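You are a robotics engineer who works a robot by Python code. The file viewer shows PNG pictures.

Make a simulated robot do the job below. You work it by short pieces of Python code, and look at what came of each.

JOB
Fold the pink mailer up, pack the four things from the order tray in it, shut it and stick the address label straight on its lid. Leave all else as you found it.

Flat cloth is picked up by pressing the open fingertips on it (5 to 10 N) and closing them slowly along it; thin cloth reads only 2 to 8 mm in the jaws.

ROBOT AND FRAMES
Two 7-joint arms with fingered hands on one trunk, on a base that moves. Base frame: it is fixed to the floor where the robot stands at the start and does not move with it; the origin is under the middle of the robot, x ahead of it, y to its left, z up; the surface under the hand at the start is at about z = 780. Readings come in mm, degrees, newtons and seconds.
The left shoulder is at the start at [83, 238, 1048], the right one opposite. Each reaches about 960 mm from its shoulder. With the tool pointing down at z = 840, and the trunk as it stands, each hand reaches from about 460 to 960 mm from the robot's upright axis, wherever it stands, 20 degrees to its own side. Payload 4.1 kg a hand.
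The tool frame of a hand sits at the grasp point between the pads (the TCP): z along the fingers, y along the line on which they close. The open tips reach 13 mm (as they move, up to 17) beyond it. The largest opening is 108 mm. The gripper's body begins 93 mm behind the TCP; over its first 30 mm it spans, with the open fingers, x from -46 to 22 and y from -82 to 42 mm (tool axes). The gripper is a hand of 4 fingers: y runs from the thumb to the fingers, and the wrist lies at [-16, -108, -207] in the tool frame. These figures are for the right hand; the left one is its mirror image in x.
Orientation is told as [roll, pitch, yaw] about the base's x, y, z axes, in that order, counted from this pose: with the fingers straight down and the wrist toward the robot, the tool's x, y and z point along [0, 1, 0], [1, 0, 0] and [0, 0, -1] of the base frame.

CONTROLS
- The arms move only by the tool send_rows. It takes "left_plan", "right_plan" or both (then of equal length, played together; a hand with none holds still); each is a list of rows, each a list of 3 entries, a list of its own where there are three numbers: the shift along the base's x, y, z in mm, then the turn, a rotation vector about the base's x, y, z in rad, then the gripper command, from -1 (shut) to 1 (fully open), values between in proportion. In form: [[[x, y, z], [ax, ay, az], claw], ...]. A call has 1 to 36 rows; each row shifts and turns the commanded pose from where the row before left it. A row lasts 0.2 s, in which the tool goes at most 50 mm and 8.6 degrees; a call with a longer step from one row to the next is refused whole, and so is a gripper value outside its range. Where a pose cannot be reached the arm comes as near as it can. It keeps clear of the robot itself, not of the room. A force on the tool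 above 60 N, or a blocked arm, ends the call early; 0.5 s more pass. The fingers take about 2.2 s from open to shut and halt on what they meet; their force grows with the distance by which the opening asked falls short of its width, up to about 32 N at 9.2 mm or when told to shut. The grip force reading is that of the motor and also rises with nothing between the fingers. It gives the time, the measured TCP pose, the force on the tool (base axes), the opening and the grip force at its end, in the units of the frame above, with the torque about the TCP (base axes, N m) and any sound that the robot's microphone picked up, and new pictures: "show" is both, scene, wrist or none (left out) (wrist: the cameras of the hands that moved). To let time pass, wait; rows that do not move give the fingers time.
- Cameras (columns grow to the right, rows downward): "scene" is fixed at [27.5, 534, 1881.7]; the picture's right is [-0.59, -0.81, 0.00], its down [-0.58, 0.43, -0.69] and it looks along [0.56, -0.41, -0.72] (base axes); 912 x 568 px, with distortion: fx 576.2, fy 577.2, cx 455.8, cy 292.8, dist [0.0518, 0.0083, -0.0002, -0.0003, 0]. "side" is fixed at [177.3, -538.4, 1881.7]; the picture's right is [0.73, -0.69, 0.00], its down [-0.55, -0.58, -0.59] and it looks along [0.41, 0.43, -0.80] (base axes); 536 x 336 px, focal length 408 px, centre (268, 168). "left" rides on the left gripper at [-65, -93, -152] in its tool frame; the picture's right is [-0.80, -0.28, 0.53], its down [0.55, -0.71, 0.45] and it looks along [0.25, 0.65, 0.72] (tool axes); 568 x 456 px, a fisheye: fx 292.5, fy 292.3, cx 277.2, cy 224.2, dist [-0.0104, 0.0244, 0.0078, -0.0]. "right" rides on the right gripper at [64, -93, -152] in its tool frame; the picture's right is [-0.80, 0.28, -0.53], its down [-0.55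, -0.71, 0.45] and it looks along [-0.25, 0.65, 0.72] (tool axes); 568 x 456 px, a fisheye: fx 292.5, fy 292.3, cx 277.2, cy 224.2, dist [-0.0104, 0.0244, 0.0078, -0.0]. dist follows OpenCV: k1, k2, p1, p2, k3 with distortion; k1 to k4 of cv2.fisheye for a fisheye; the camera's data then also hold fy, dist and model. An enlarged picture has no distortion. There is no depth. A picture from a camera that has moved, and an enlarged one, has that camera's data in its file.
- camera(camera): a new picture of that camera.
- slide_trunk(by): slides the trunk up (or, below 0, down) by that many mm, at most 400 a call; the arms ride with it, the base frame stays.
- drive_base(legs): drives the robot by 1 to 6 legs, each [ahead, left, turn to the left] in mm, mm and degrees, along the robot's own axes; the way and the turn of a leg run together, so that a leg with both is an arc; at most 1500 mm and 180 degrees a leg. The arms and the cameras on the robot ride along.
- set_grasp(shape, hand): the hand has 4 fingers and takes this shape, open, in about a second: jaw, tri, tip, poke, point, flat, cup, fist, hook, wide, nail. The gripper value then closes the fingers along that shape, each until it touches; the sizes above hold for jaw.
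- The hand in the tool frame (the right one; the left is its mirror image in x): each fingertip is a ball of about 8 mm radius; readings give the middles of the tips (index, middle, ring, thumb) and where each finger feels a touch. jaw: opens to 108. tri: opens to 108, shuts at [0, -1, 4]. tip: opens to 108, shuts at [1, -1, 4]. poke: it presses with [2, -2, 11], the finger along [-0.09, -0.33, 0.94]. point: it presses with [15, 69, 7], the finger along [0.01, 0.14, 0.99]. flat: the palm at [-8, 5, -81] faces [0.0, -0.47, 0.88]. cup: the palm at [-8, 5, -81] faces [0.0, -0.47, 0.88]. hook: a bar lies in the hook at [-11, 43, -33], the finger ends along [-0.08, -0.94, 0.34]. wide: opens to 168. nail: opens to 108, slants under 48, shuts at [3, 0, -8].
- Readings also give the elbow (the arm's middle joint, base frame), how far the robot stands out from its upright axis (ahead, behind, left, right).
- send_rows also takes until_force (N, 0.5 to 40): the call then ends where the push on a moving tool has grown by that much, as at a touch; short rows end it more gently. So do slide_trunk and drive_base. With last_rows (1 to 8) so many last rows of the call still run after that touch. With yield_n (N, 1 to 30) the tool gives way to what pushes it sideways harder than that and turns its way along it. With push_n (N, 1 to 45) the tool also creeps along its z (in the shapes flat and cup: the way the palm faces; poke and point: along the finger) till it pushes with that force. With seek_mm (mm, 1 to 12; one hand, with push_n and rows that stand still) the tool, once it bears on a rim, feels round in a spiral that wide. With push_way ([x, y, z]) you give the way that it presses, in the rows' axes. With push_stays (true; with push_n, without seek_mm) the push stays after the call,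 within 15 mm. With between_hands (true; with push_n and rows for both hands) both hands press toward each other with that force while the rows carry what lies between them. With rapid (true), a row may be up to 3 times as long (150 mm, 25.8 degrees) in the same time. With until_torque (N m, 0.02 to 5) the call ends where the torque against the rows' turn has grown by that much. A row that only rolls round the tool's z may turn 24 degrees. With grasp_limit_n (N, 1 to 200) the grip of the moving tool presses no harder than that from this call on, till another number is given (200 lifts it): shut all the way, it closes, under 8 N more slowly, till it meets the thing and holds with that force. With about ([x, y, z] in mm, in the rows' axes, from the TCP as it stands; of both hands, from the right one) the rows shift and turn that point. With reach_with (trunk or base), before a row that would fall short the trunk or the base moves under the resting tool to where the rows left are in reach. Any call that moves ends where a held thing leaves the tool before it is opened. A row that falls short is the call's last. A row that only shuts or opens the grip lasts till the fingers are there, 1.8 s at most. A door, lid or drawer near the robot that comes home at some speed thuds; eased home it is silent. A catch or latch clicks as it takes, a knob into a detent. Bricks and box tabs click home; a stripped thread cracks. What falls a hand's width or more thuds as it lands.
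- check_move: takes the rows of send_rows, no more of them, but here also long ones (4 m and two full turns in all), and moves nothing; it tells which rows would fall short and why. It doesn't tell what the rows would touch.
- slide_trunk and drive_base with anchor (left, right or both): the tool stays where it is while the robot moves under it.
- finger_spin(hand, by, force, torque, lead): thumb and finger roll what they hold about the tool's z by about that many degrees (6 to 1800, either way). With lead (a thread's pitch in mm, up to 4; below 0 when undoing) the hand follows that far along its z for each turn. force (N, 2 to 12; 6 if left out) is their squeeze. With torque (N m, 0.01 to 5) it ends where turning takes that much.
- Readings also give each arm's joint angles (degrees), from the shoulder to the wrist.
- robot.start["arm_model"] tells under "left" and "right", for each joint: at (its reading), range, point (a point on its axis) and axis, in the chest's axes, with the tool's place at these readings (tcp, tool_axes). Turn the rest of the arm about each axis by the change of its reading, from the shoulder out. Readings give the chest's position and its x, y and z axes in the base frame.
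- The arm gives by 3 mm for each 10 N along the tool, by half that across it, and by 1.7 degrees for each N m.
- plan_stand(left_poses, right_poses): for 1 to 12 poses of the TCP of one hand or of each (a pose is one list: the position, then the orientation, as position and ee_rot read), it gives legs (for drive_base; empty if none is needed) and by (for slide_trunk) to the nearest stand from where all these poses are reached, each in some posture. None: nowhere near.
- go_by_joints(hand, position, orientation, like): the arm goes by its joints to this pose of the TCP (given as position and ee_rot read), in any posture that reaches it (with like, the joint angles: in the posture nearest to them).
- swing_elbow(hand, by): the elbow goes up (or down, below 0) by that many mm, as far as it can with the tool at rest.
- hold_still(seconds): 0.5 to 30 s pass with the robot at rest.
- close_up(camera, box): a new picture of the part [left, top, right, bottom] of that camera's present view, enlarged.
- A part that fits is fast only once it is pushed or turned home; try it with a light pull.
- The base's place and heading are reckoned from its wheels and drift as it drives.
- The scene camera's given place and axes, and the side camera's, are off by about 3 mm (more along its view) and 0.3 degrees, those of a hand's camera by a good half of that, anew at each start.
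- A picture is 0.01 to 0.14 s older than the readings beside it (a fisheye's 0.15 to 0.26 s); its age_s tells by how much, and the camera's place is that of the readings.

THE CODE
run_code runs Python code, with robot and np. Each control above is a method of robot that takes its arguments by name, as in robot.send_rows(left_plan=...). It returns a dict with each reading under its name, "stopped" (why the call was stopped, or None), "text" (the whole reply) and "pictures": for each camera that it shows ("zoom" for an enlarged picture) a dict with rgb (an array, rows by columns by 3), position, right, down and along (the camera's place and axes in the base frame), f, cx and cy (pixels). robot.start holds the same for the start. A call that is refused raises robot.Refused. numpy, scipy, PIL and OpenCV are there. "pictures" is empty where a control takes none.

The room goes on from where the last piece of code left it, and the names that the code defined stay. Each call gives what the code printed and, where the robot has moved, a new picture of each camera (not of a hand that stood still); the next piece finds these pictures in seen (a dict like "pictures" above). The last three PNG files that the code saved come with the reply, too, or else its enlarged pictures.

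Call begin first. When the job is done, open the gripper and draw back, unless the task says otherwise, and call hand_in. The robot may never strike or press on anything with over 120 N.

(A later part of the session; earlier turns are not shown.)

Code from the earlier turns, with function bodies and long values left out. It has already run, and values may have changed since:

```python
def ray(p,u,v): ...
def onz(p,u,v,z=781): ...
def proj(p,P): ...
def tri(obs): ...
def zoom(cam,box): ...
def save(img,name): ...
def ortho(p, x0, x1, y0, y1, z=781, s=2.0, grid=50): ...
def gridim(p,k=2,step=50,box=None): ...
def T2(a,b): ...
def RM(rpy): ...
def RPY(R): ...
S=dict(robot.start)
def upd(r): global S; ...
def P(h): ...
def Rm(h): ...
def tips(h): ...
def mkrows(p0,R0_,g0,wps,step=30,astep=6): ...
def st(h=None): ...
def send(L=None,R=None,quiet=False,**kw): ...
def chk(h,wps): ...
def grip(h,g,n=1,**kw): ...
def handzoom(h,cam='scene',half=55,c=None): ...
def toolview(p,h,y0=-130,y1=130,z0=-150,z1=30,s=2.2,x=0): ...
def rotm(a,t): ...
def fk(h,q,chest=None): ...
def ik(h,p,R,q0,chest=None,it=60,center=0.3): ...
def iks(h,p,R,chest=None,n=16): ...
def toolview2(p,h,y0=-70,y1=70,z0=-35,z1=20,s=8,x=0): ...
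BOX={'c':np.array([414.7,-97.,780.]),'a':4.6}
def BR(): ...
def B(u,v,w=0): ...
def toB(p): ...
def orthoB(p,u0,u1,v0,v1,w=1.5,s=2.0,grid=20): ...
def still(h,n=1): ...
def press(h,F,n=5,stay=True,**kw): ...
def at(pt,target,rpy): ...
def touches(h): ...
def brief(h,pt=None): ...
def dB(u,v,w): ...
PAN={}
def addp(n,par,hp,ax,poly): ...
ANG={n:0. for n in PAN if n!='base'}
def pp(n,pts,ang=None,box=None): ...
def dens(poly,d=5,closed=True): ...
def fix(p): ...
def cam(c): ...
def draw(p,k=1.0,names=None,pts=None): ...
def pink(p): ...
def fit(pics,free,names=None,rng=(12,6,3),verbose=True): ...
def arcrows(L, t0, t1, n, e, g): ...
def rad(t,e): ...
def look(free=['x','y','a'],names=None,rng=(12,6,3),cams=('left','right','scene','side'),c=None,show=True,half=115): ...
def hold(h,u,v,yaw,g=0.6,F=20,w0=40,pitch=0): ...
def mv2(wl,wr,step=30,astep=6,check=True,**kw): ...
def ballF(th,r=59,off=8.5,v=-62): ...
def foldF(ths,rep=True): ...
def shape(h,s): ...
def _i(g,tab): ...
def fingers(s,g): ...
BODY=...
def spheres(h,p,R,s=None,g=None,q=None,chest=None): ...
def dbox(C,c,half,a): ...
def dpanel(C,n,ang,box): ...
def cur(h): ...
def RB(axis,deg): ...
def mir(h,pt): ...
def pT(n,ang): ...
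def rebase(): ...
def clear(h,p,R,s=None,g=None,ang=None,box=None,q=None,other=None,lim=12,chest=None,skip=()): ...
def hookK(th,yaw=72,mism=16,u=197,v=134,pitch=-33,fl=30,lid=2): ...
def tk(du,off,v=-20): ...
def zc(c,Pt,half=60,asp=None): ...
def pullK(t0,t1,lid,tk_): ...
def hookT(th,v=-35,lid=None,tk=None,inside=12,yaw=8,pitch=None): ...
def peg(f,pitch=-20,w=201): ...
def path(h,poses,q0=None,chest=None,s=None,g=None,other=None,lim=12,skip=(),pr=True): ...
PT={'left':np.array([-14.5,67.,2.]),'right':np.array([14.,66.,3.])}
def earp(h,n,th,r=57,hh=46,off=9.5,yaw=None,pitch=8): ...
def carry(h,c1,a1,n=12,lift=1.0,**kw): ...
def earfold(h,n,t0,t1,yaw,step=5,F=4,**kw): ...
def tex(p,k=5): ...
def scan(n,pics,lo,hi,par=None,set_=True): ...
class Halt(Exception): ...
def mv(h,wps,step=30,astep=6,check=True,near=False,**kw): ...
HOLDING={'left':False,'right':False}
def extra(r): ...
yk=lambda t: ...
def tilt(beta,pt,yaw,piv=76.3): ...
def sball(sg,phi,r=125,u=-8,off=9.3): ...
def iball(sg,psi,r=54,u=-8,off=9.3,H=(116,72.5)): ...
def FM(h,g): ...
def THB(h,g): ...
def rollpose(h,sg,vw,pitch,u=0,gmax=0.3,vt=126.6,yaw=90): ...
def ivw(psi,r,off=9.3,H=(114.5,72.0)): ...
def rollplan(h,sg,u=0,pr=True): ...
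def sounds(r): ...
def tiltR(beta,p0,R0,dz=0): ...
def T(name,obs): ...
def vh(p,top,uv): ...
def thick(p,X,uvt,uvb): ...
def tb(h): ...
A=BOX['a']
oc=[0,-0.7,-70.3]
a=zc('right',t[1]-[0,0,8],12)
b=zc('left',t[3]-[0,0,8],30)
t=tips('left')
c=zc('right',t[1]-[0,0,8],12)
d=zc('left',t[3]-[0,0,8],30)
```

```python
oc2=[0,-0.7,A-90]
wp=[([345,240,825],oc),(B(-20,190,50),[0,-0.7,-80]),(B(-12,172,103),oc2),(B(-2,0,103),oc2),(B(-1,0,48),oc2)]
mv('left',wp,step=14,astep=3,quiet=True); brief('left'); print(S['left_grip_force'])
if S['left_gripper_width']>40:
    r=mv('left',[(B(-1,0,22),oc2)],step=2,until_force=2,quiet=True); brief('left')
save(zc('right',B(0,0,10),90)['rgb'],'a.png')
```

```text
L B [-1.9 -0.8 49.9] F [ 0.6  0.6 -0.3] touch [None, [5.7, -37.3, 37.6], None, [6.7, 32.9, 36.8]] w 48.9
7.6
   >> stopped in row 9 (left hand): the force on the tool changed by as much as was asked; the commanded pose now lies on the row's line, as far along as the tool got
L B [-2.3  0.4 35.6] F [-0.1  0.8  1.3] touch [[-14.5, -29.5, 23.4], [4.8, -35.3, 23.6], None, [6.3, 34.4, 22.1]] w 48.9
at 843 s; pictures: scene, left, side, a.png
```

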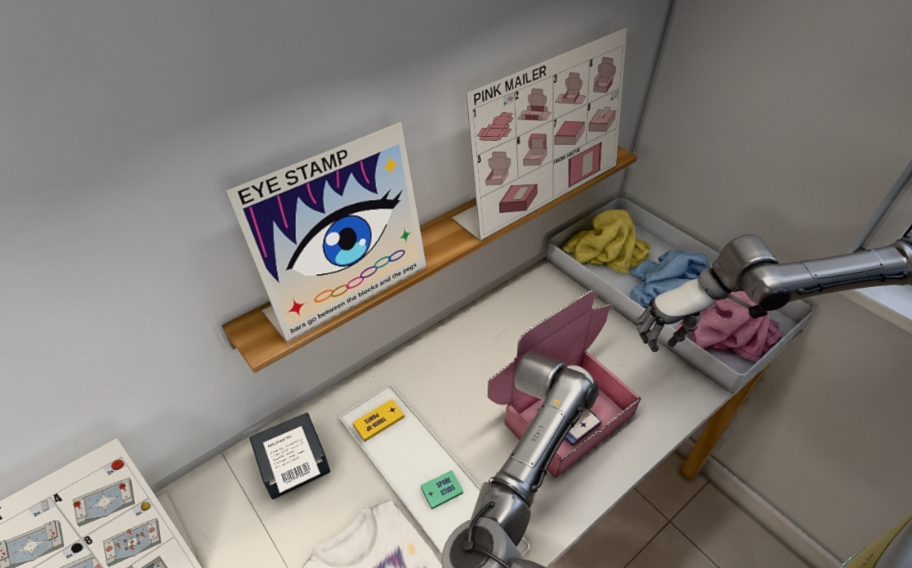

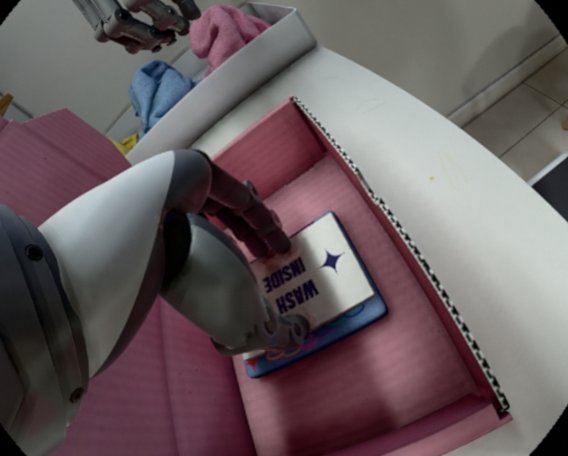

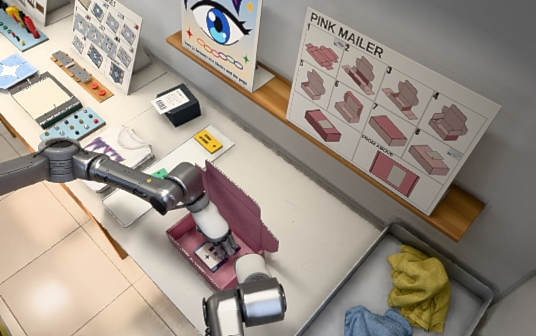

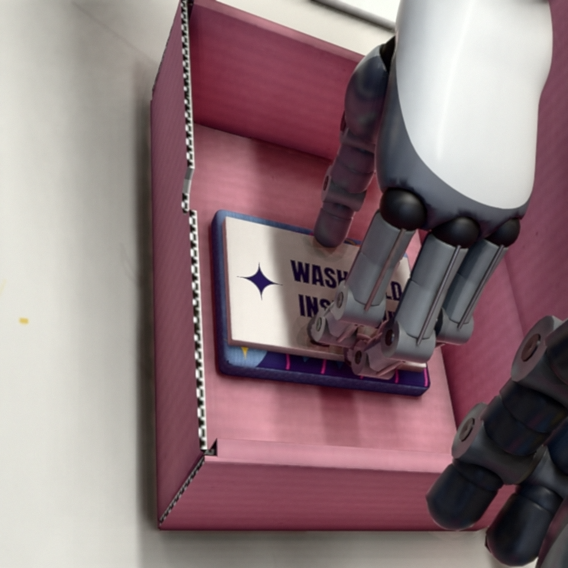

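```python
HOLDING['left']=False
mv('left',[(P('left')+[0,0,1],None,0.3,1),(None,None,0.3,3)],quiet=True); brief('left')
mv('left',[(B(-3,0,60),oc2)],step=8,quiet=True)
oy=[0,-0.8,0]
wp=[(B(-10,0,120),oc2),(B(-20,200,130),[0,0,-80],0.15),([500,275,900],[0,0,-35],0.15),([663,267,850],oy,0.15)]
w=path('left',wp+[([663,267,797],oy)],s='jaw',g=0.15,lim=20,other=cur('right'))
if w>5:
    mv('left',wp,quiet=True,grasp_limit_n=200); robot.hold_still(seconds=0.5); tb('left'); print(tips('left'))
    L2=cam('left'); save(ortho(L2,600,740,190,350,795,5),'a.png')
    save(zc('right',B(0,0,10),90)['rgb'],'b.png')
```

```text
L B [-2.   0.4 36. ] F [-0.  -1.   0.8] touch None w 71.6
0 OK  43 [ 65  32 -62 101  80 -60 -13] 
1 OK  28 [ 55  58 -56 116  87 -58 -17] 
2 OK  38 [ 49  64 -55 106  66 -51  18] 
3 OK  60 [ 58  39 -58  67  44 -55  44] 
4 OK  57 [ 55  35 -57  60  42 -50  43] thumbT/items:-10 midT/tray:-3 midT/table:4
L [664.1 267.7 849. ] F [-0.7, -0.5, -0.7] w 61.4 gf 0.0 touch []
[[701.5 258.8 845.9]
 [703.4 277.6 845.4]
 [704.1 294.7 849.7]
 [625.5 271.9 845.5]]
at 851 s; pictures: scene, left, side, a.png, b.png
```

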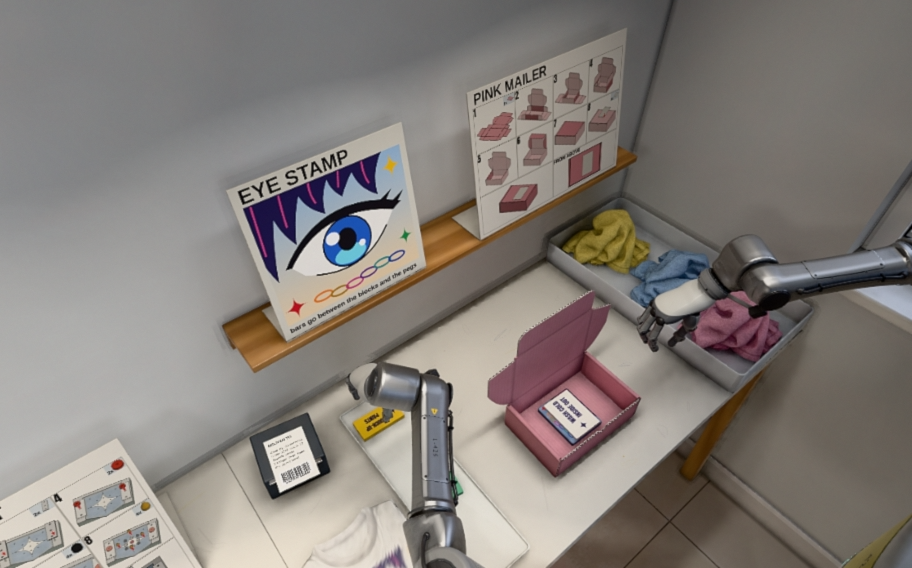

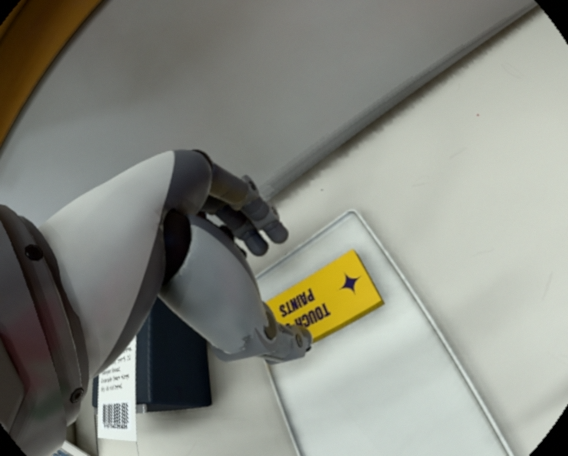

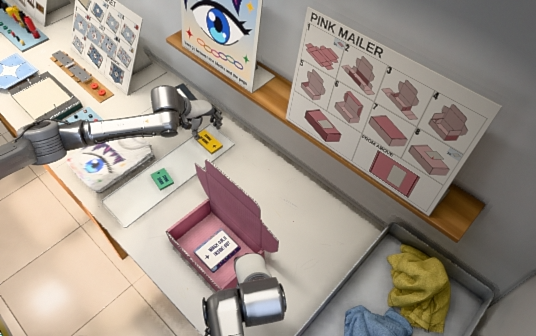

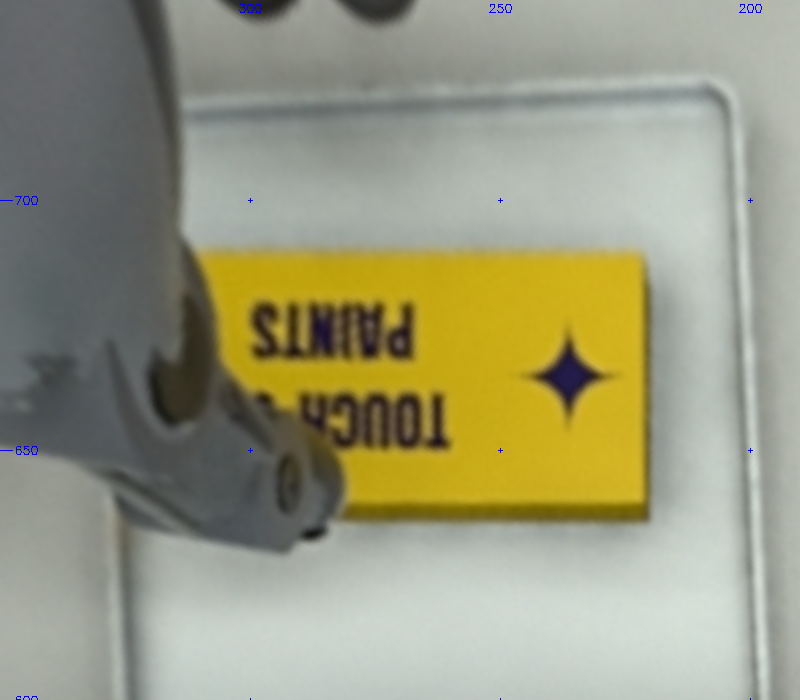

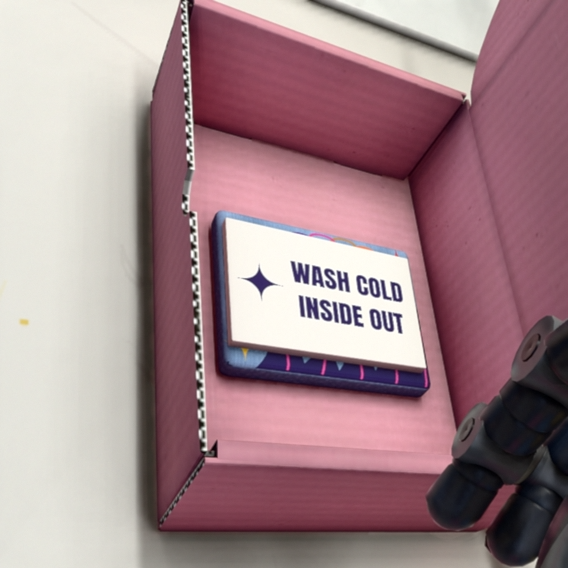

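```python
mv('left',[([663.5,266,815],oy)],quiet=True)
r=mv('left',[([663.5,266,791],oy)],step=2,until_force=3,quiet=True); tb('left'); print(tips('left'))
for k in range(3):
    grip('left',-1,n=2,grasp_limit_n=8,quiet=True); tb('left')
    if S['left_grip_force']>6: break
HOLDING['left']=True; PY=P('left').copy()
if S['left_grip_force']>5 and S['left_gripper_width']>40:
    r=send(L=[[[0,0,4],[0,0,0],-1]]*5+still('left',2),quiet=True); tb('left')
save(zc('left',P('left'),110)['rgb'],'a.png')
```

```text
>> stopped in row 12 (left hand): the force on the tool changed by as much as was asked; the commanded pose now lies on the row's line, as far along as the tool got
L [664.  266.8 796.2] F [1.5, 0.3, 2.2] w 62.2 gf 0.0 touch [None, None, None, [621.5, 267.2, 783.1]]
[[701.4 258.  793.1]
 [703.2 276.8 792.7]
 [704.  293.9 797. ]
 [625.4 270.9 792.6]]
L [664.  266.6 795.8] F [0.1, 1.0, 2.6] w 45.8 gf 8.3 touch [[686.9, 258.0, 792.8], [685.7, 276.9, 792.0], [685.5, 293.7, 795.5], [633.9, 269.2, 790.6]]
L [663.4 265.4 816.5] F [-0.8, 0.1, -1.4] w 44.9 gf 7.9 touch [[685.9, 256.7, 813.4], [686.3, 275.0, 812.6], [686.1, 292.3, 816.3], [635.4, 268.9, 813.0]]
at 858 s; pictures: scene, left, side, a.png
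```

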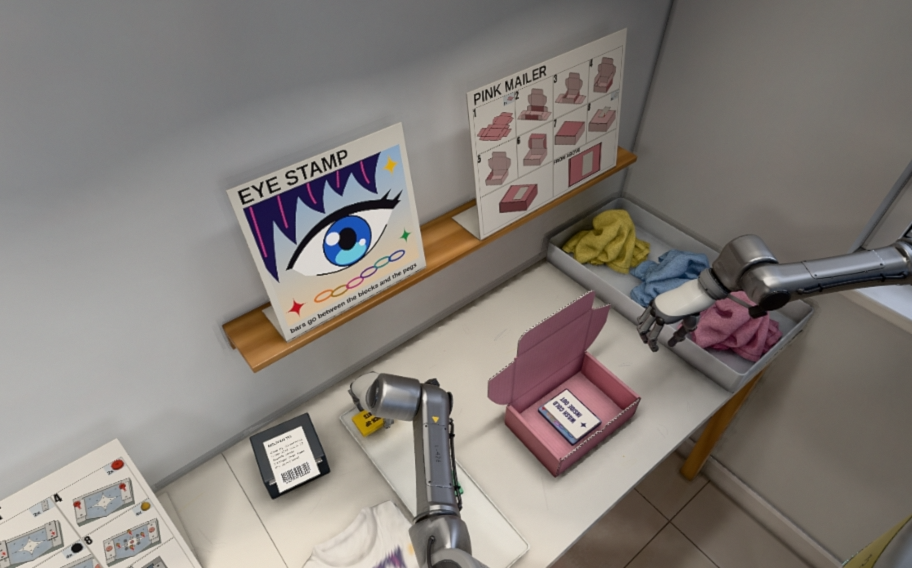

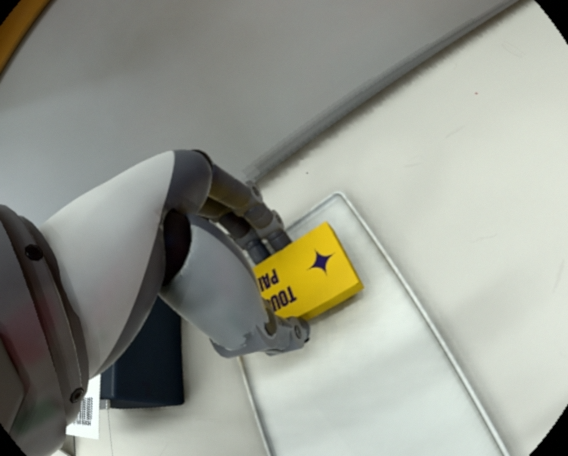

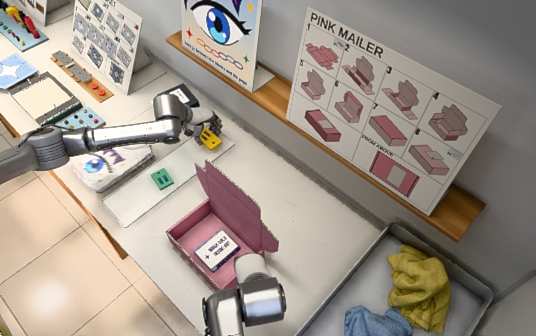

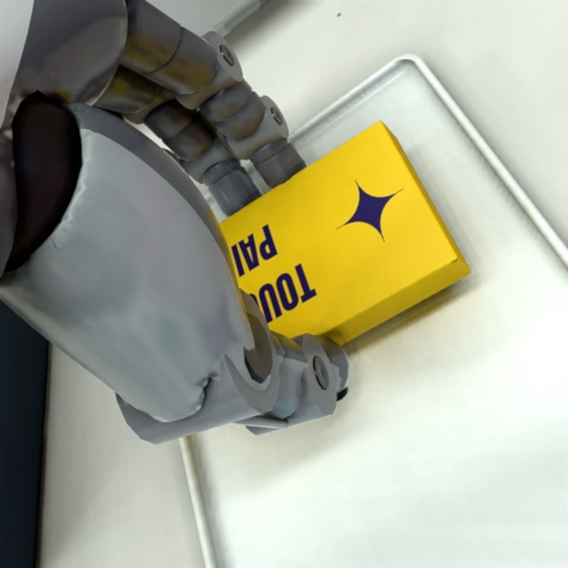

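```python
oy2=[0,-0.8,A-90]
wp=[([660,267,850],oy),([500,275,880],[0,0,-35]),(B(-20,210,115),[0,0,-80]),(B(-12,160,110),oy2),(B(-2,-3,110),oy2),(B(-1,-3,55),oy2)]
mv('left',wp,step=20,astep=4,quiet=True); brief('left'); print(S['left_grip_force'])
assert S['left_gripper_width']>40
r=mv('left',[(B(-1,-3,25),oy2)],step=2,until_force=3,quiet=True); brief('left')
HOLDING['left']=False
mv('left',[(P('left')+[0,0,0.5],None,0.12,1),(None,None,0.12,3)],quiet=True); brief('left')
mv('left',[(B(-3,-3,65),oy2)],step=8,quiet=True)
og=[0,-0.8,-8.4]
pg=np.array([456,250,0])-5*np.array([np.sin(np.radians(8.4)),np.cos(np.radians(8.4)),0])
wp=[(B(-10,0,120),oy2),(B(-20,200,130),[0,0,-80],0.15),(pg+[0,0,850],og,0.15)]
w=path('left',wp+[(pg+[0,0,797],og)],s='jaw',g=0.15,lim=20,other=cur('right'))
if w>5:
    mv('left',wp,quiet=True,grasp_limit_n=200); robot.hold_still(seconds=0.5); tb('left'); print(tips('left'))
    L2=cam('left'); save(ortho(L2,390,530,170,330,794,5),'a.png')
    save(zc('right',B(0,0,10),90)['rgb'],'b.png')
```

```text
L B [-1.5 -1.7 55.8] F [-0.9  0.3 -0.8] touch [[-10.5, -23.6, 51.7], [8.9, -25.2, 52.2], [25.8, -25.0, 56.0], [1.4, 25.5, 53.0]] w 44.9
7.9
   >> stopped in row 12 (left hand): the force on the tool changed by as much as was asked; the commanded pose now lies on the row's line, as far along as the tool got
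L B [-1.7 -2.1 35.6] F [-1.1  0.3  0.7] touch [[-9.2, -24.6, 32.4], [7.7, -24.2, 32.2], [25.1, -25.6, 35.9], [1.0, 26.3, 32.4]] w 45.3
L B [-2.3 -2.8 36.4] F [-0.1 -0.3 -0.2] touch None w 59.7
0 OK  43 [ 65  32 -62 101  80 -60 -14] 
1 OK  28 [ 55  58 -56 116  88 -58 -17] 
2 OK  27 [ 40  59 -57 116  32 -64  62] 
3 OK  32 [ 37  56 -59 111  27 -60  62] midT/items:-11 midT/tray:-3 midT/table:4
L [453.  245.3 850.1] F [0.4, -1.1, 0.0] w 61.0 gf 0.1 touch []
[[489.5 231.5 846.2]
 [493.  248.6 846.3]
 [496.4 265.8 849.9]
 [414.9 255.6 847.4]]
at 878 s; pictures: scene, left, side, a.png, b.png
```

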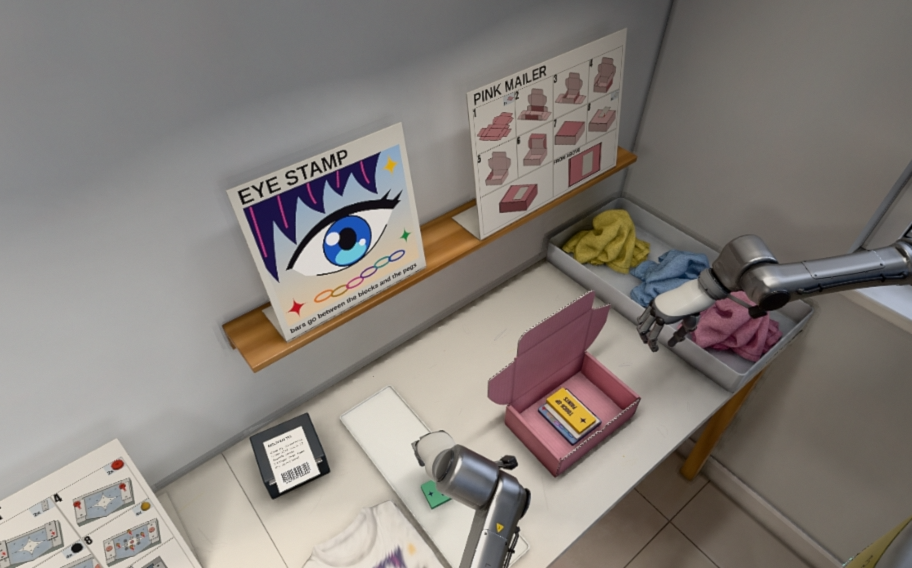

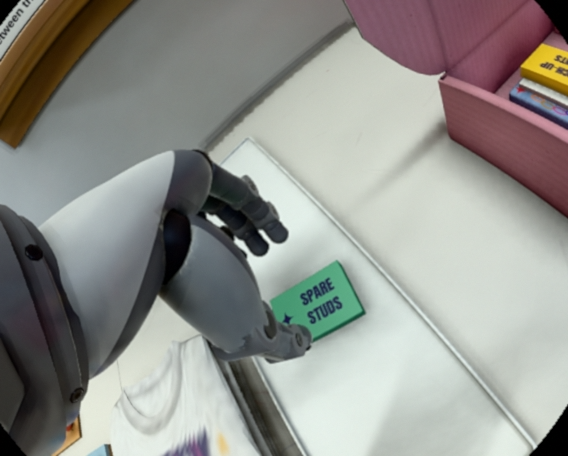

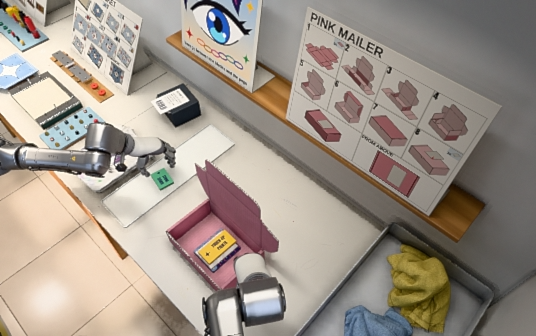

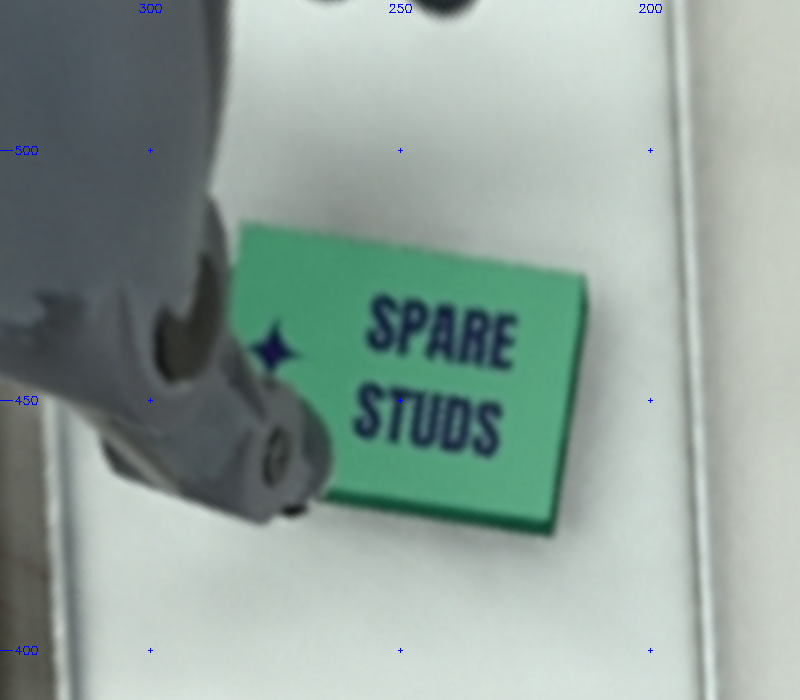

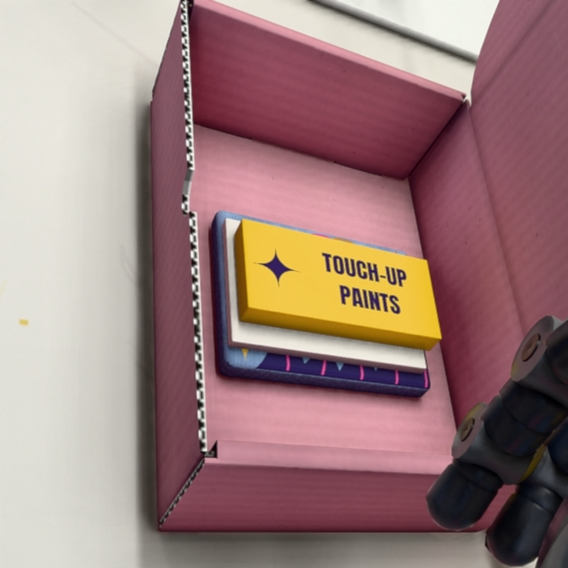

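```python
mv('left',[(pg+[1.5,0,815],og)],quiet=True)
r=mv('left',[(pg+[1.5,0,791],og)],step=2,until_force=3,quiet=True); tb('left')
send(L=still('left',4),push_n=2.5,quiet=True); tb('left')
for k in range(3):
    grip('left',-1,n=2,grasp_limit_n=8,quiet=True); tb('left')
    if S['left_grip_force']>6: break
HOLDING['left']=True
assert S['left_grip_force']>5 and S['left_gripper_width']>40
r=send(L=[[[0,0,4],[0,0,0],-1]]*5+still('left',3),quiet=True); tb('left')
save(zc('left',P('left'),110)['rgb'],'b.png')
assert S['left_grip_force']>5 and S['left_gripper_width']>40 and sum(t is not None for t in touches('left'))>=3
wp=[(pg+[0,0,850],og),(B(-20,210,115),[0,0,-80]),(B(-12,160,110),oy2),(B(-2,-2,110),oy2),(B(0,-2,66),oy2)]
mv('left',wp,step=20,astep=4,quiet=True); brief('left'); print(S['left_grip_force'])
assert S['left_gripper_width']>40
r=mv('left',[(B(0,-2,38),oy2)],step=2,until_force=3,quiet=True); brief('left')
save(zc('right',B(0,0,10),90)['rgb'],'a.png')
```

```text
>> stopped in row 11 (left hand): the force on the tool changed by as much as was asked; the commanded pose now lies on the row's line, as far along as the tool got
L [457.5 244.7 796.9] F [0.0, 0.0, 0.1] w 61.1 gf 0.1 touch []
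L [457.1 244.2 797.2] F [-0.5, -0.8, 4.1] w 62.1 gf 0.0 touch [None, None, None, [413.8, 250.0, 783.5]]
L [456.8 244.2 796.9] F [-0.7, 0.3, 3.2] w 42.8 gf 8.0 touch [[474.8, 232.8, 793.5], [477.0, 249.8, 793.1], [479.6, 268.1, 794.3], [424.8, 252.8, 791.2]]
L [456.6 244.  816.7] F [-0.7, 0.2, 0.2] w 41.8 gf 7.9 touch [[474.8, 232.4, 813.3], [478.3, 251.0, 812.9], [480.3, 266.9, 813.4], [427.8, 251.4, 813.3]]
L B [ 2.4 -2.  64.7] F [ 0.   0.6 -0.8] touch [[-7.0, -22.2, 61.3], [11.5, -21.9, 60.5], [29.4, -22.1, 61.1], [6.1, 28.0, 61.5]] w 42.6
7.4
   >> stopped in row 11 (left hand): the force on the tool changed by as much as was asked; the commanded pose now lies on the row's line, as far along as the tool got
L B [ 0.1 -2.7 48.7] F [-0.5  0.7  0.8] touch [[-8.4, -20.9, 45.0], [9.7, -21.9, 46.0], [28.2, -21.1, 46.9], [4.0, 28.6, 45.8]] w 43.1
at 898 s; pictures: scene, left, side, b.png, a.png
```

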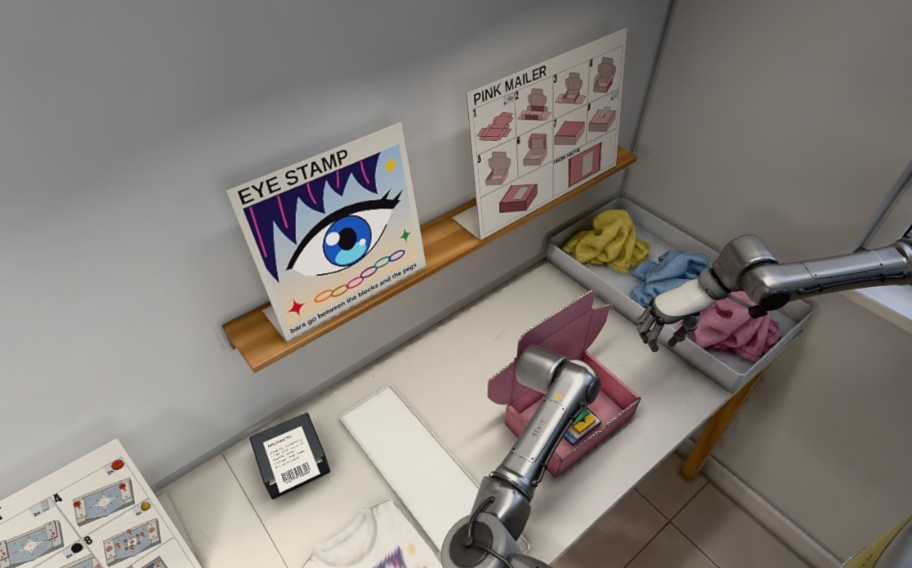

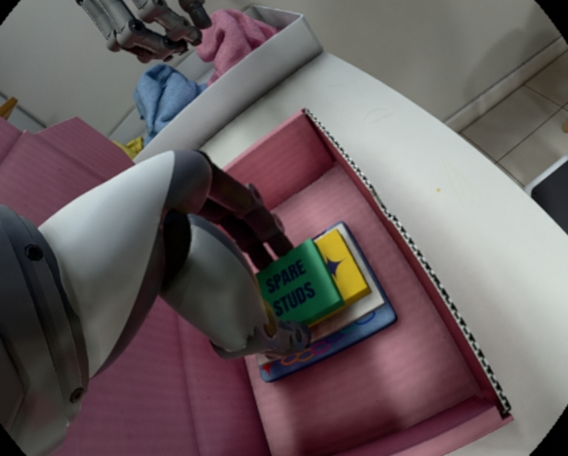

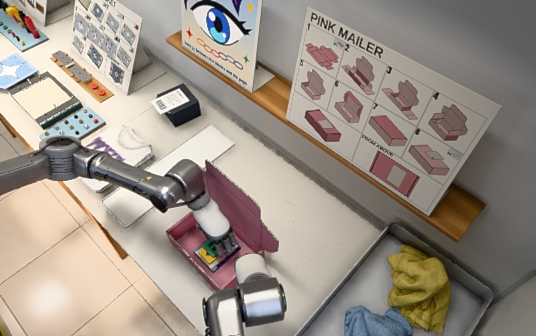

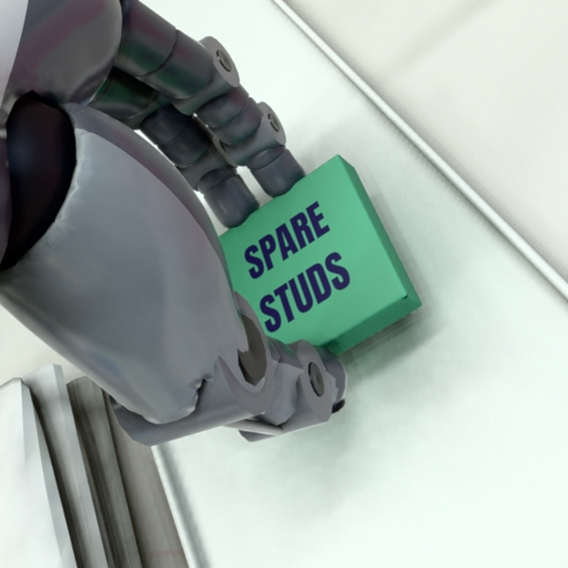

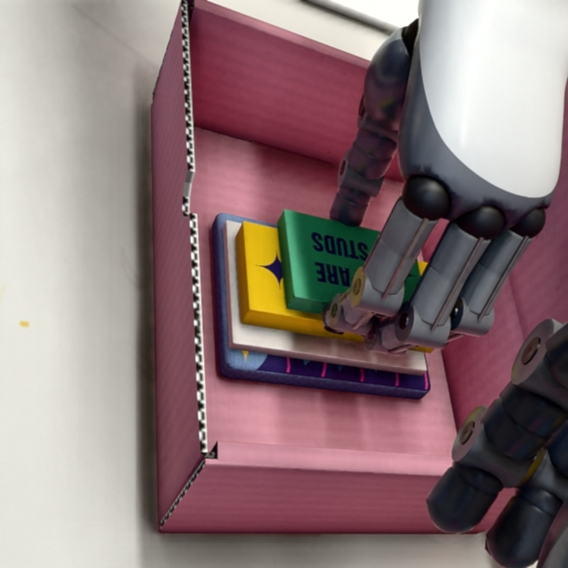

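```python
HOLDING['left']=False
mv('left',[(P('left')+[0,0,0.5],None,0.1,1),(None,None,0.1,3)],quiet=True); brief('left')
mv('left',[(B(-2,-2,80),oy2)],step=8,quiet=True)
mv('left',[(B(-15,0,125),oy2),(B(-50,190,170),[0,0,A-55])],quiet=True,grasp_limit_n=200); robot.hold_still(seconds=0.5)
pics=look(free=['x','y','a','lid','fL','fR','tuck'],rng=(12,6,3),show=False)
save(np.hstack([draw(pics['left'],1.25),draw(pics['right'],1.25)]),'a.png')
pc=zoom('scene',[495,95,625,195]); save(pc['rgb'],'b.png')
save(draw(pics['scene'],1.0),'c.png')
print(ANG); print({k:PAN[k] for k in ('lid','tuck','fL')})
```

```text
L B [ 0.1 -2.7 48.5] F [0.  0.1 0.2] touch None w 60.0
fit {'x': 422.1, 'y': -67.8, 'a': 1.5, 'lid': 0.5, 'fL': -7.6, 'fR': -0.4, 'tuck': 0.6} n 682 med 0.6
{'F': np.float64(87.82251110924781), 'K': np.float64(88.41117234627548), 'lid': np.float64(0.4803458651779742), 'tuck': np.float64(0.556514478627467), 'eFL': 88.5, 'eKL': 87.5, 'sL': 90, 'tL': 92, 'iL': 88, 'fL': np.float64(-7.6180774089666565), 'eFR': 89.5, 'eKR': 87.5, 'sR': 90, 'tR': 92, 'iR': 88, 'fR': np.float64(-0.42462634696803386), 'bp': 0.0, 'br': 0.0, 'bz': 0.0, 'bu': 0.0, 'bv': 0.0, 'by': 0.0}
{'lid': {'par': 'K', 'hp': array([145.8,   0. ,   0. ]), 'ax': array([ 0., -1.,  0.]), 'poly': array([[ 145.8, -106.5,    0. ],
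       [ 295. , -106.5,    0. ],
       [ 295. ,  106.5,    0. ],
       [ 145.8,  106.5,    0. ]])}, 'tuck': {'par': 'lid', 'hp': array([295.,   0.,   0.]), 'ax': array([ 0., -1.,  0.]), 'poly': array([[ 295. , -102. ,    0. ],
       [ 340. , -102. ,    0. ],
       [ 352.7,  -96.7,    0. ],
       [ 358. ,  -84. ,    0. ],
       [ 358. ,   84. ,    0. ],
       [ 352.7,   96.7,    0. ],
       [ 340. ,  102. ,    0. ],
       [ 295. ,  102. ,    0. ]])}, 'fL': {'par': 'lid', 'hp': array([  0. , 106.5,   0. ]), 'ax': array([1., 0., 0.]), 'poly': array([[288. , 106.5,   0. ],
       [267. , 167. ,   0. ],
       [211. , 167. ,   0. ],
       [190. , 156. ,   0. ],
       [170. , 142. ,   0. ],
       [156. , 126. ,   0. ],
       [148. , 108. ,   0. ]])}}
at 904 s; pictures: scene, left, side, a.png, b.png, c.png
```

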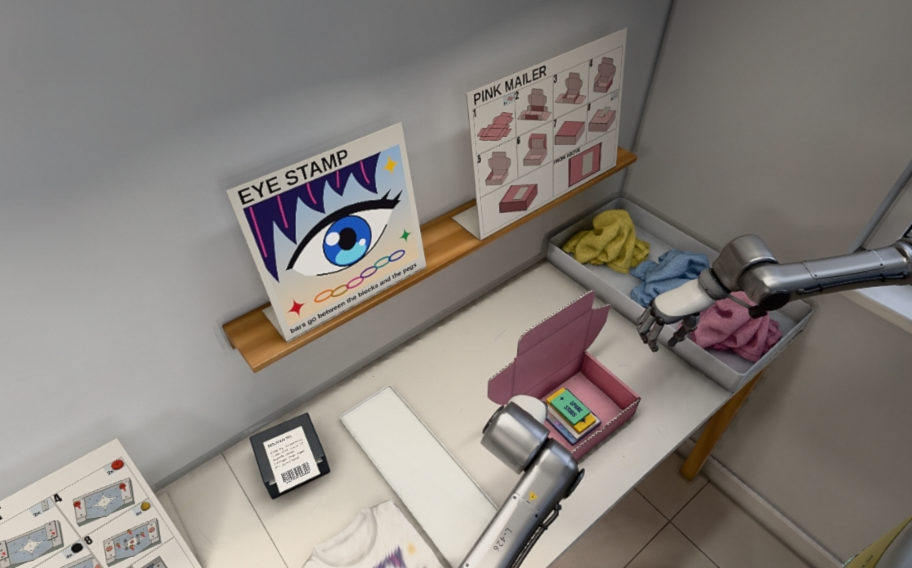

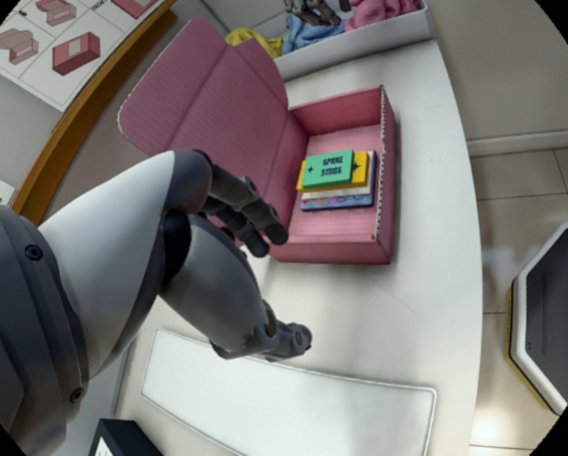

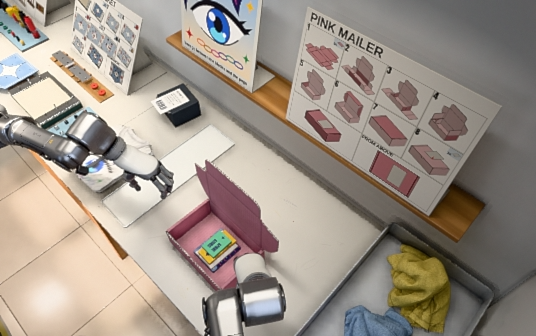

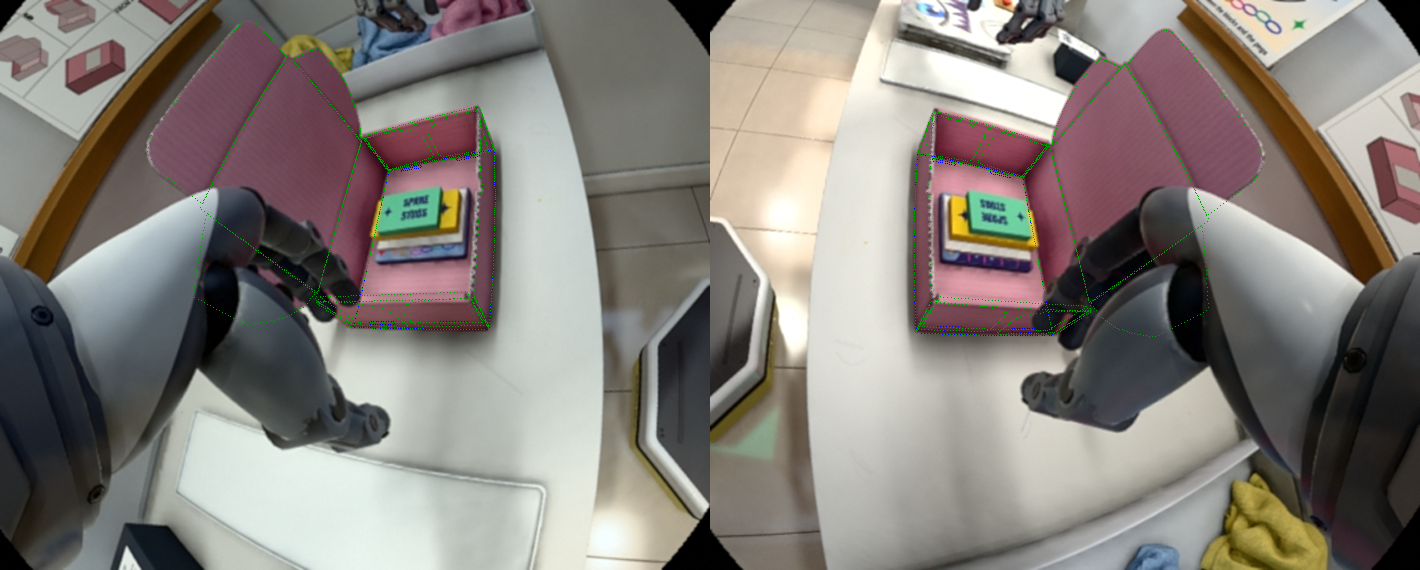

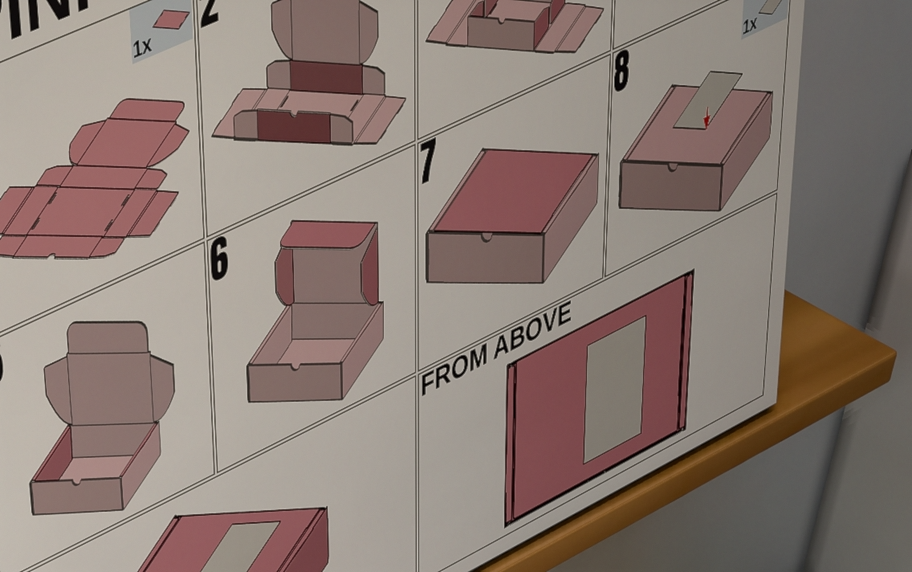

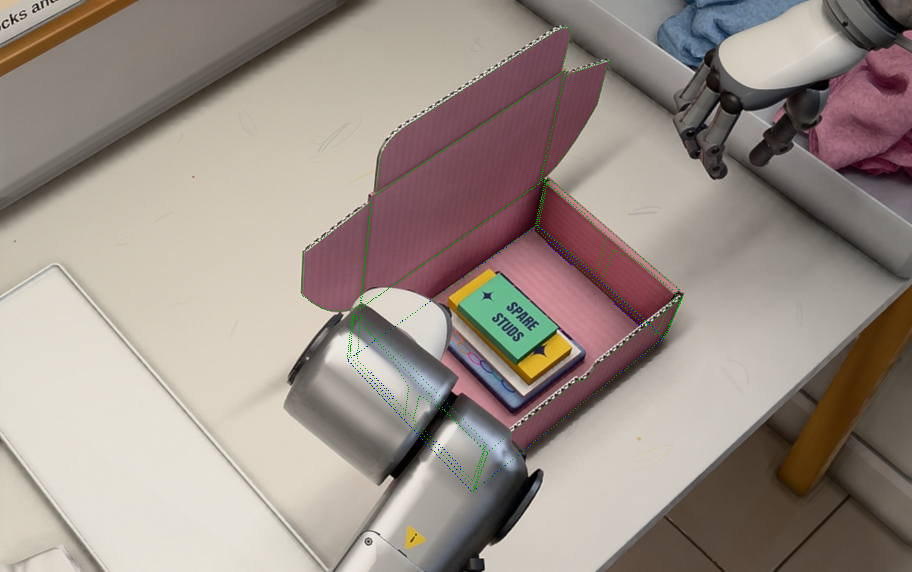

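```python
print(BODY); print(PT)
mv('left',[(B(-40,230,190),None)],quiet=True)
shape('left','wide'); print(S['left_gripper_width'],S['left_fingertips'])
a=zc('right',P('left')+[0,0,40],70)['rgb']
for g in (0.85,0.7):
    grip('left',g,n=4,quiet=True); print(g,S['left_gripper_width'],S['left_fingertips'])
grip('left',1,n=3,quiet=True)
save(a,'a.png'); save(zc('side',P('left')+[0,0,40],40)['rgb'],'b.png'); save(cam('left')['rgb'],'c.png')
print(S['left_ee_rot'])
```

```text
[('palm', (-10, 25, -92), 20), ('palm', (8, 10, -100), 16), ('palm', (-32, 10, -100), 17), ('palm', (-10, 0, -108), 22), ('palm', (-12, -25, -120), 26), ('palm', (-14, -48, -133), 29), ('flange', (-16, -64, -149), 36), ('wrist', (-16, -92, -186), 52), ('wrist', (-16, -108, -207), 52), ('wrist', (-16, -126, -231), 52), ('cam', (66, -100, -160), 22), ('cam', (35, -85, -160), 12)]
{'left': array([-14. ,  67.8,  -0.5]), 'right': array([15.2, 68. , -0.1])}
156.0 [[-9.5, 91.1, -18.4], [10.1, 87.5, -16.1], [26.6, 87.1, -19.0], [10.0, -87.4, -12.3]]
0.85 156.0 [[-8.7, 84.9, -13.6], [10.3, 84.8, -12.6], [26.9, 86.9, -17.4], [10.4, -86.1, -13.1]]
0.7 141.7 [[-8.7, 77.5, -6.9], [10.5, 78.8, -7.4], [27.0, 78.7, -11.3], [10.2, -79.1, -5.7]]
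[0.0, -0.1, -53.6]
at 909 s; pictures: scene, left, side, a.png, b.png, c.png
```

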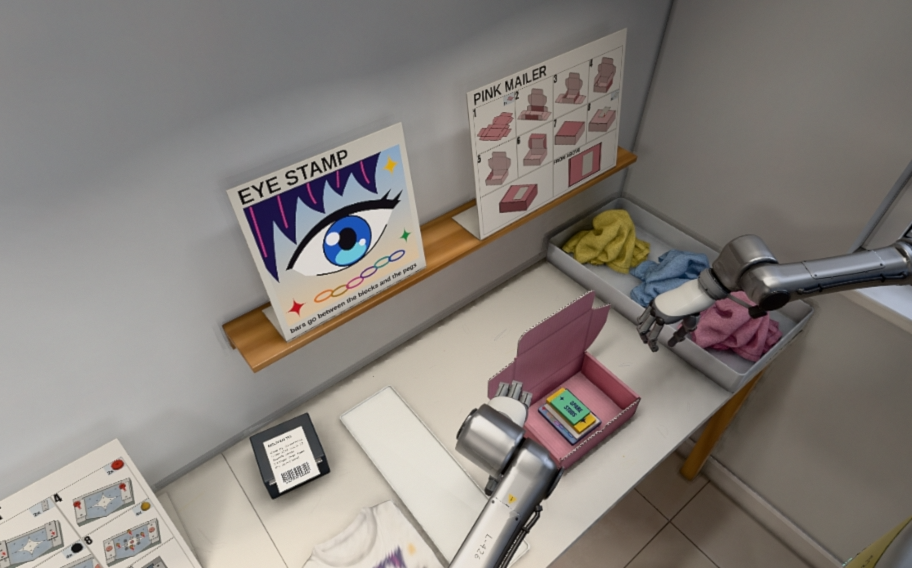

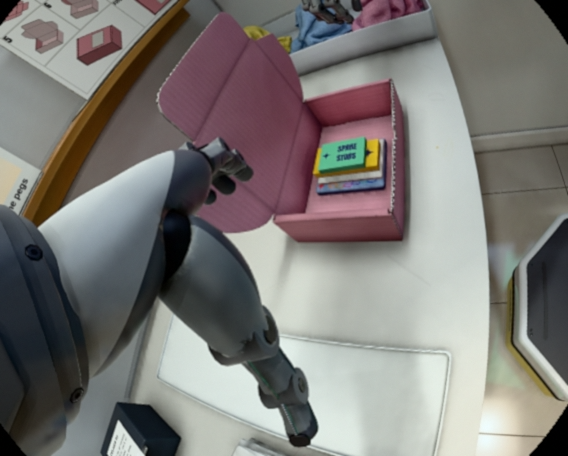

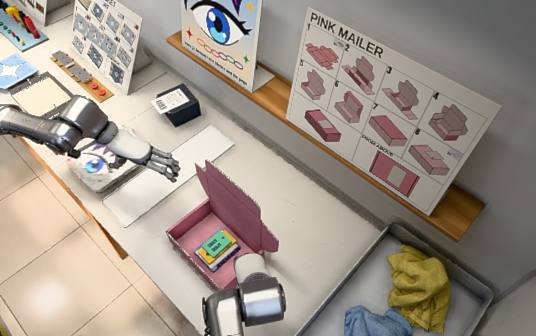

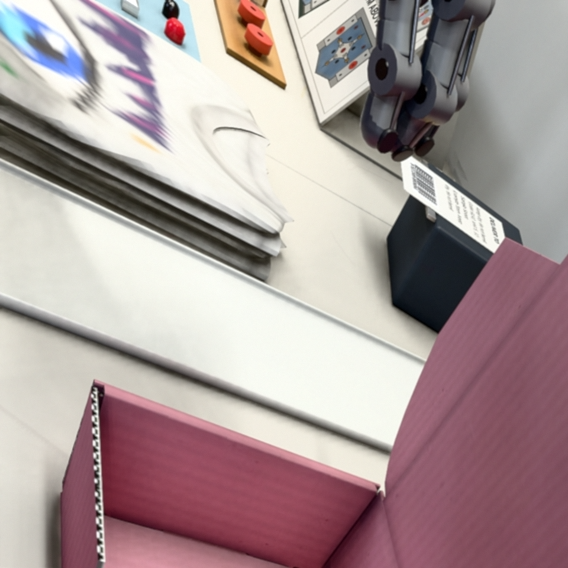

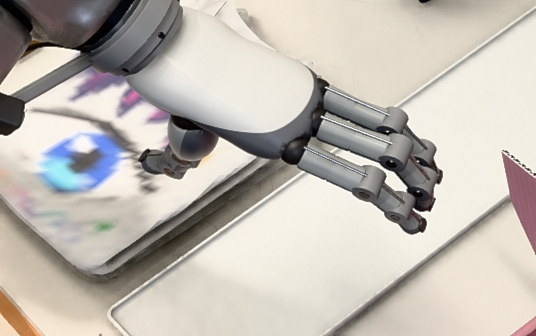

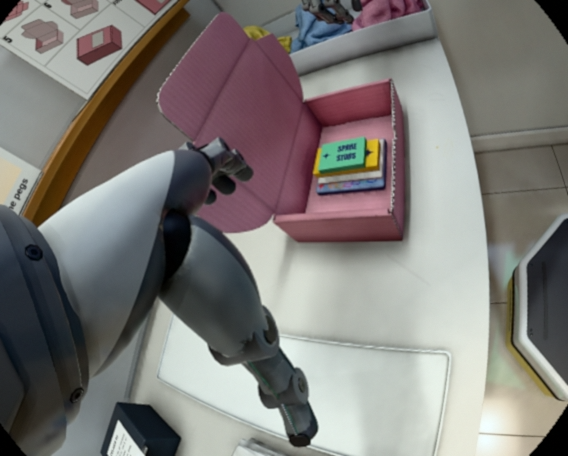

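```python
shape('left','jaw'); grip('left',-0.6,n=3,quiet=True)
A=BOX['a']
def flapang(s,th,lean=16,lid0=None):
    lid0=ANG['lid'] if lid0 is None else lid0
    return {'f'+s:th,'lid':lid0+lean*np.cos(np.radians(th))*np.clip(th/30,0,1)}
def flappose(h,sg,th,r=45,d=76,pitch=-45,dyaw=0,lean=16,off=9.0):
    s='L' if sg>0 else 'R'; a=dict(ANG); o_=flapang(s,th,lean); a.update(o_)
    b=pp('f'+s,[(145.8+d,sg*(106.5+r),-off)],a)[0]
    o=[0,pitch,BOX['a']-sg*(90+dyaw)]
    return (at(PT[h],b,o),o,o_)
oh=[0,0,A-7]
path('left',[(B(-77.5,-50,110),oh),(B(-77.5,-50,52),oh)],s='jaw',g=-0.6,lim=20)
hold_sph=spheres('left',B(-77.5,-50,52),RM(oh),'jaw',-1,q=ik('left',B(-77.5,-50,52),RM(oh),np.array(S['left_joint angles'],float))[0])
FP=[flappose('right',-1,th,dyaw=dy) for th,dy in ((-15,5),(0,5),(20,5),(45,0),(70,-5),(90,-10),(110,-15),(125,-20))]
for p in FP: print(toB(p[0]+RM(p[1])@PT['right']),p[2])
path('right',FP,s='point',g=1,other=hold_sph,lim=20)
```

```text
0 OK  26 [ 81  20 -92 115  39 -89 113] 
1 OK  25 [ 71  18 -92 110  30 -89 108] thumbT/F:9 indexT/F:9 midT/F:11 ringT/F:14
[ 100.  -147.6  146.3] {'fR': -15, 'lid': np.float64(0.4803458651779742)}
[  88.7 -151.5  146.5] {'fR': 0, 'lid': np.float64(0.4803458651779742)}
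[  59.6 -151.9  144.7] {'fR': 20, 'lid': np.float64(10.503733820227662)}
[  39.7 -144.7  141. ] {'fR': 45, 'lid': np.float64(11.794054364162735)}
[  33.3 -130.3  143.5] {'fR': 70, 'lid': np.float64(5.952668158388676)}
[  34.7 -115.5  147.5] {'fR': 90, 'lid': np.float64(0.4803458651779752)}
[ 41.9 -99.6 151.4] {'fR': 110, 'lid': np.float64(-4.991976428032725)}
[ 50.4 -88.1 153. ] {'fR': 125, 'lid': np.float64(-8.696877116438765)}
0 FAR43 2 [  55   28   15   32   92 -112  -91] wrist/cloth:-22 index2/fR:-0 thumbT/fR:19
1 FAR34 2 [  55   28   15   32   92 -113  -91] wrist/cloth:-22 indexT/fR:1
2 FAR4 2 [  60   30   10   17   92 -113 -101] wrist/cloth:-24 indexT/fR:0
3 FAR2018 1 [ 169   68   -1    3   71  -70 -171] fore/table:-29 wrist/cloth:-28 indexT/fR:-0
4 FAR1086 1 [ -65  146   79    3  163 -114 -169] wrist/cloth:-25 fore/OTHER.cam+10:-5 indexT/fR:-0
5 FAR1102 1 [ -65  146   83    3  163 -114 -168] wrist/cloth:-21 indexT/fR:-1 fore/OTHER.cam+10:1
6 FAR1126 1 [ -65  146   83    3  163 -114 -171] wrist/cloth:-14 fore/OTHER.cam+10:-12 indexT/fR:-1
7 FAR1137 1 [ -65  146   83    3  163 -114 -171] fore/OTHER.cam+10:-22 wrist/cloth:-11 indexT/fR:-2
at 913 s; pictures: scene, left, side
```

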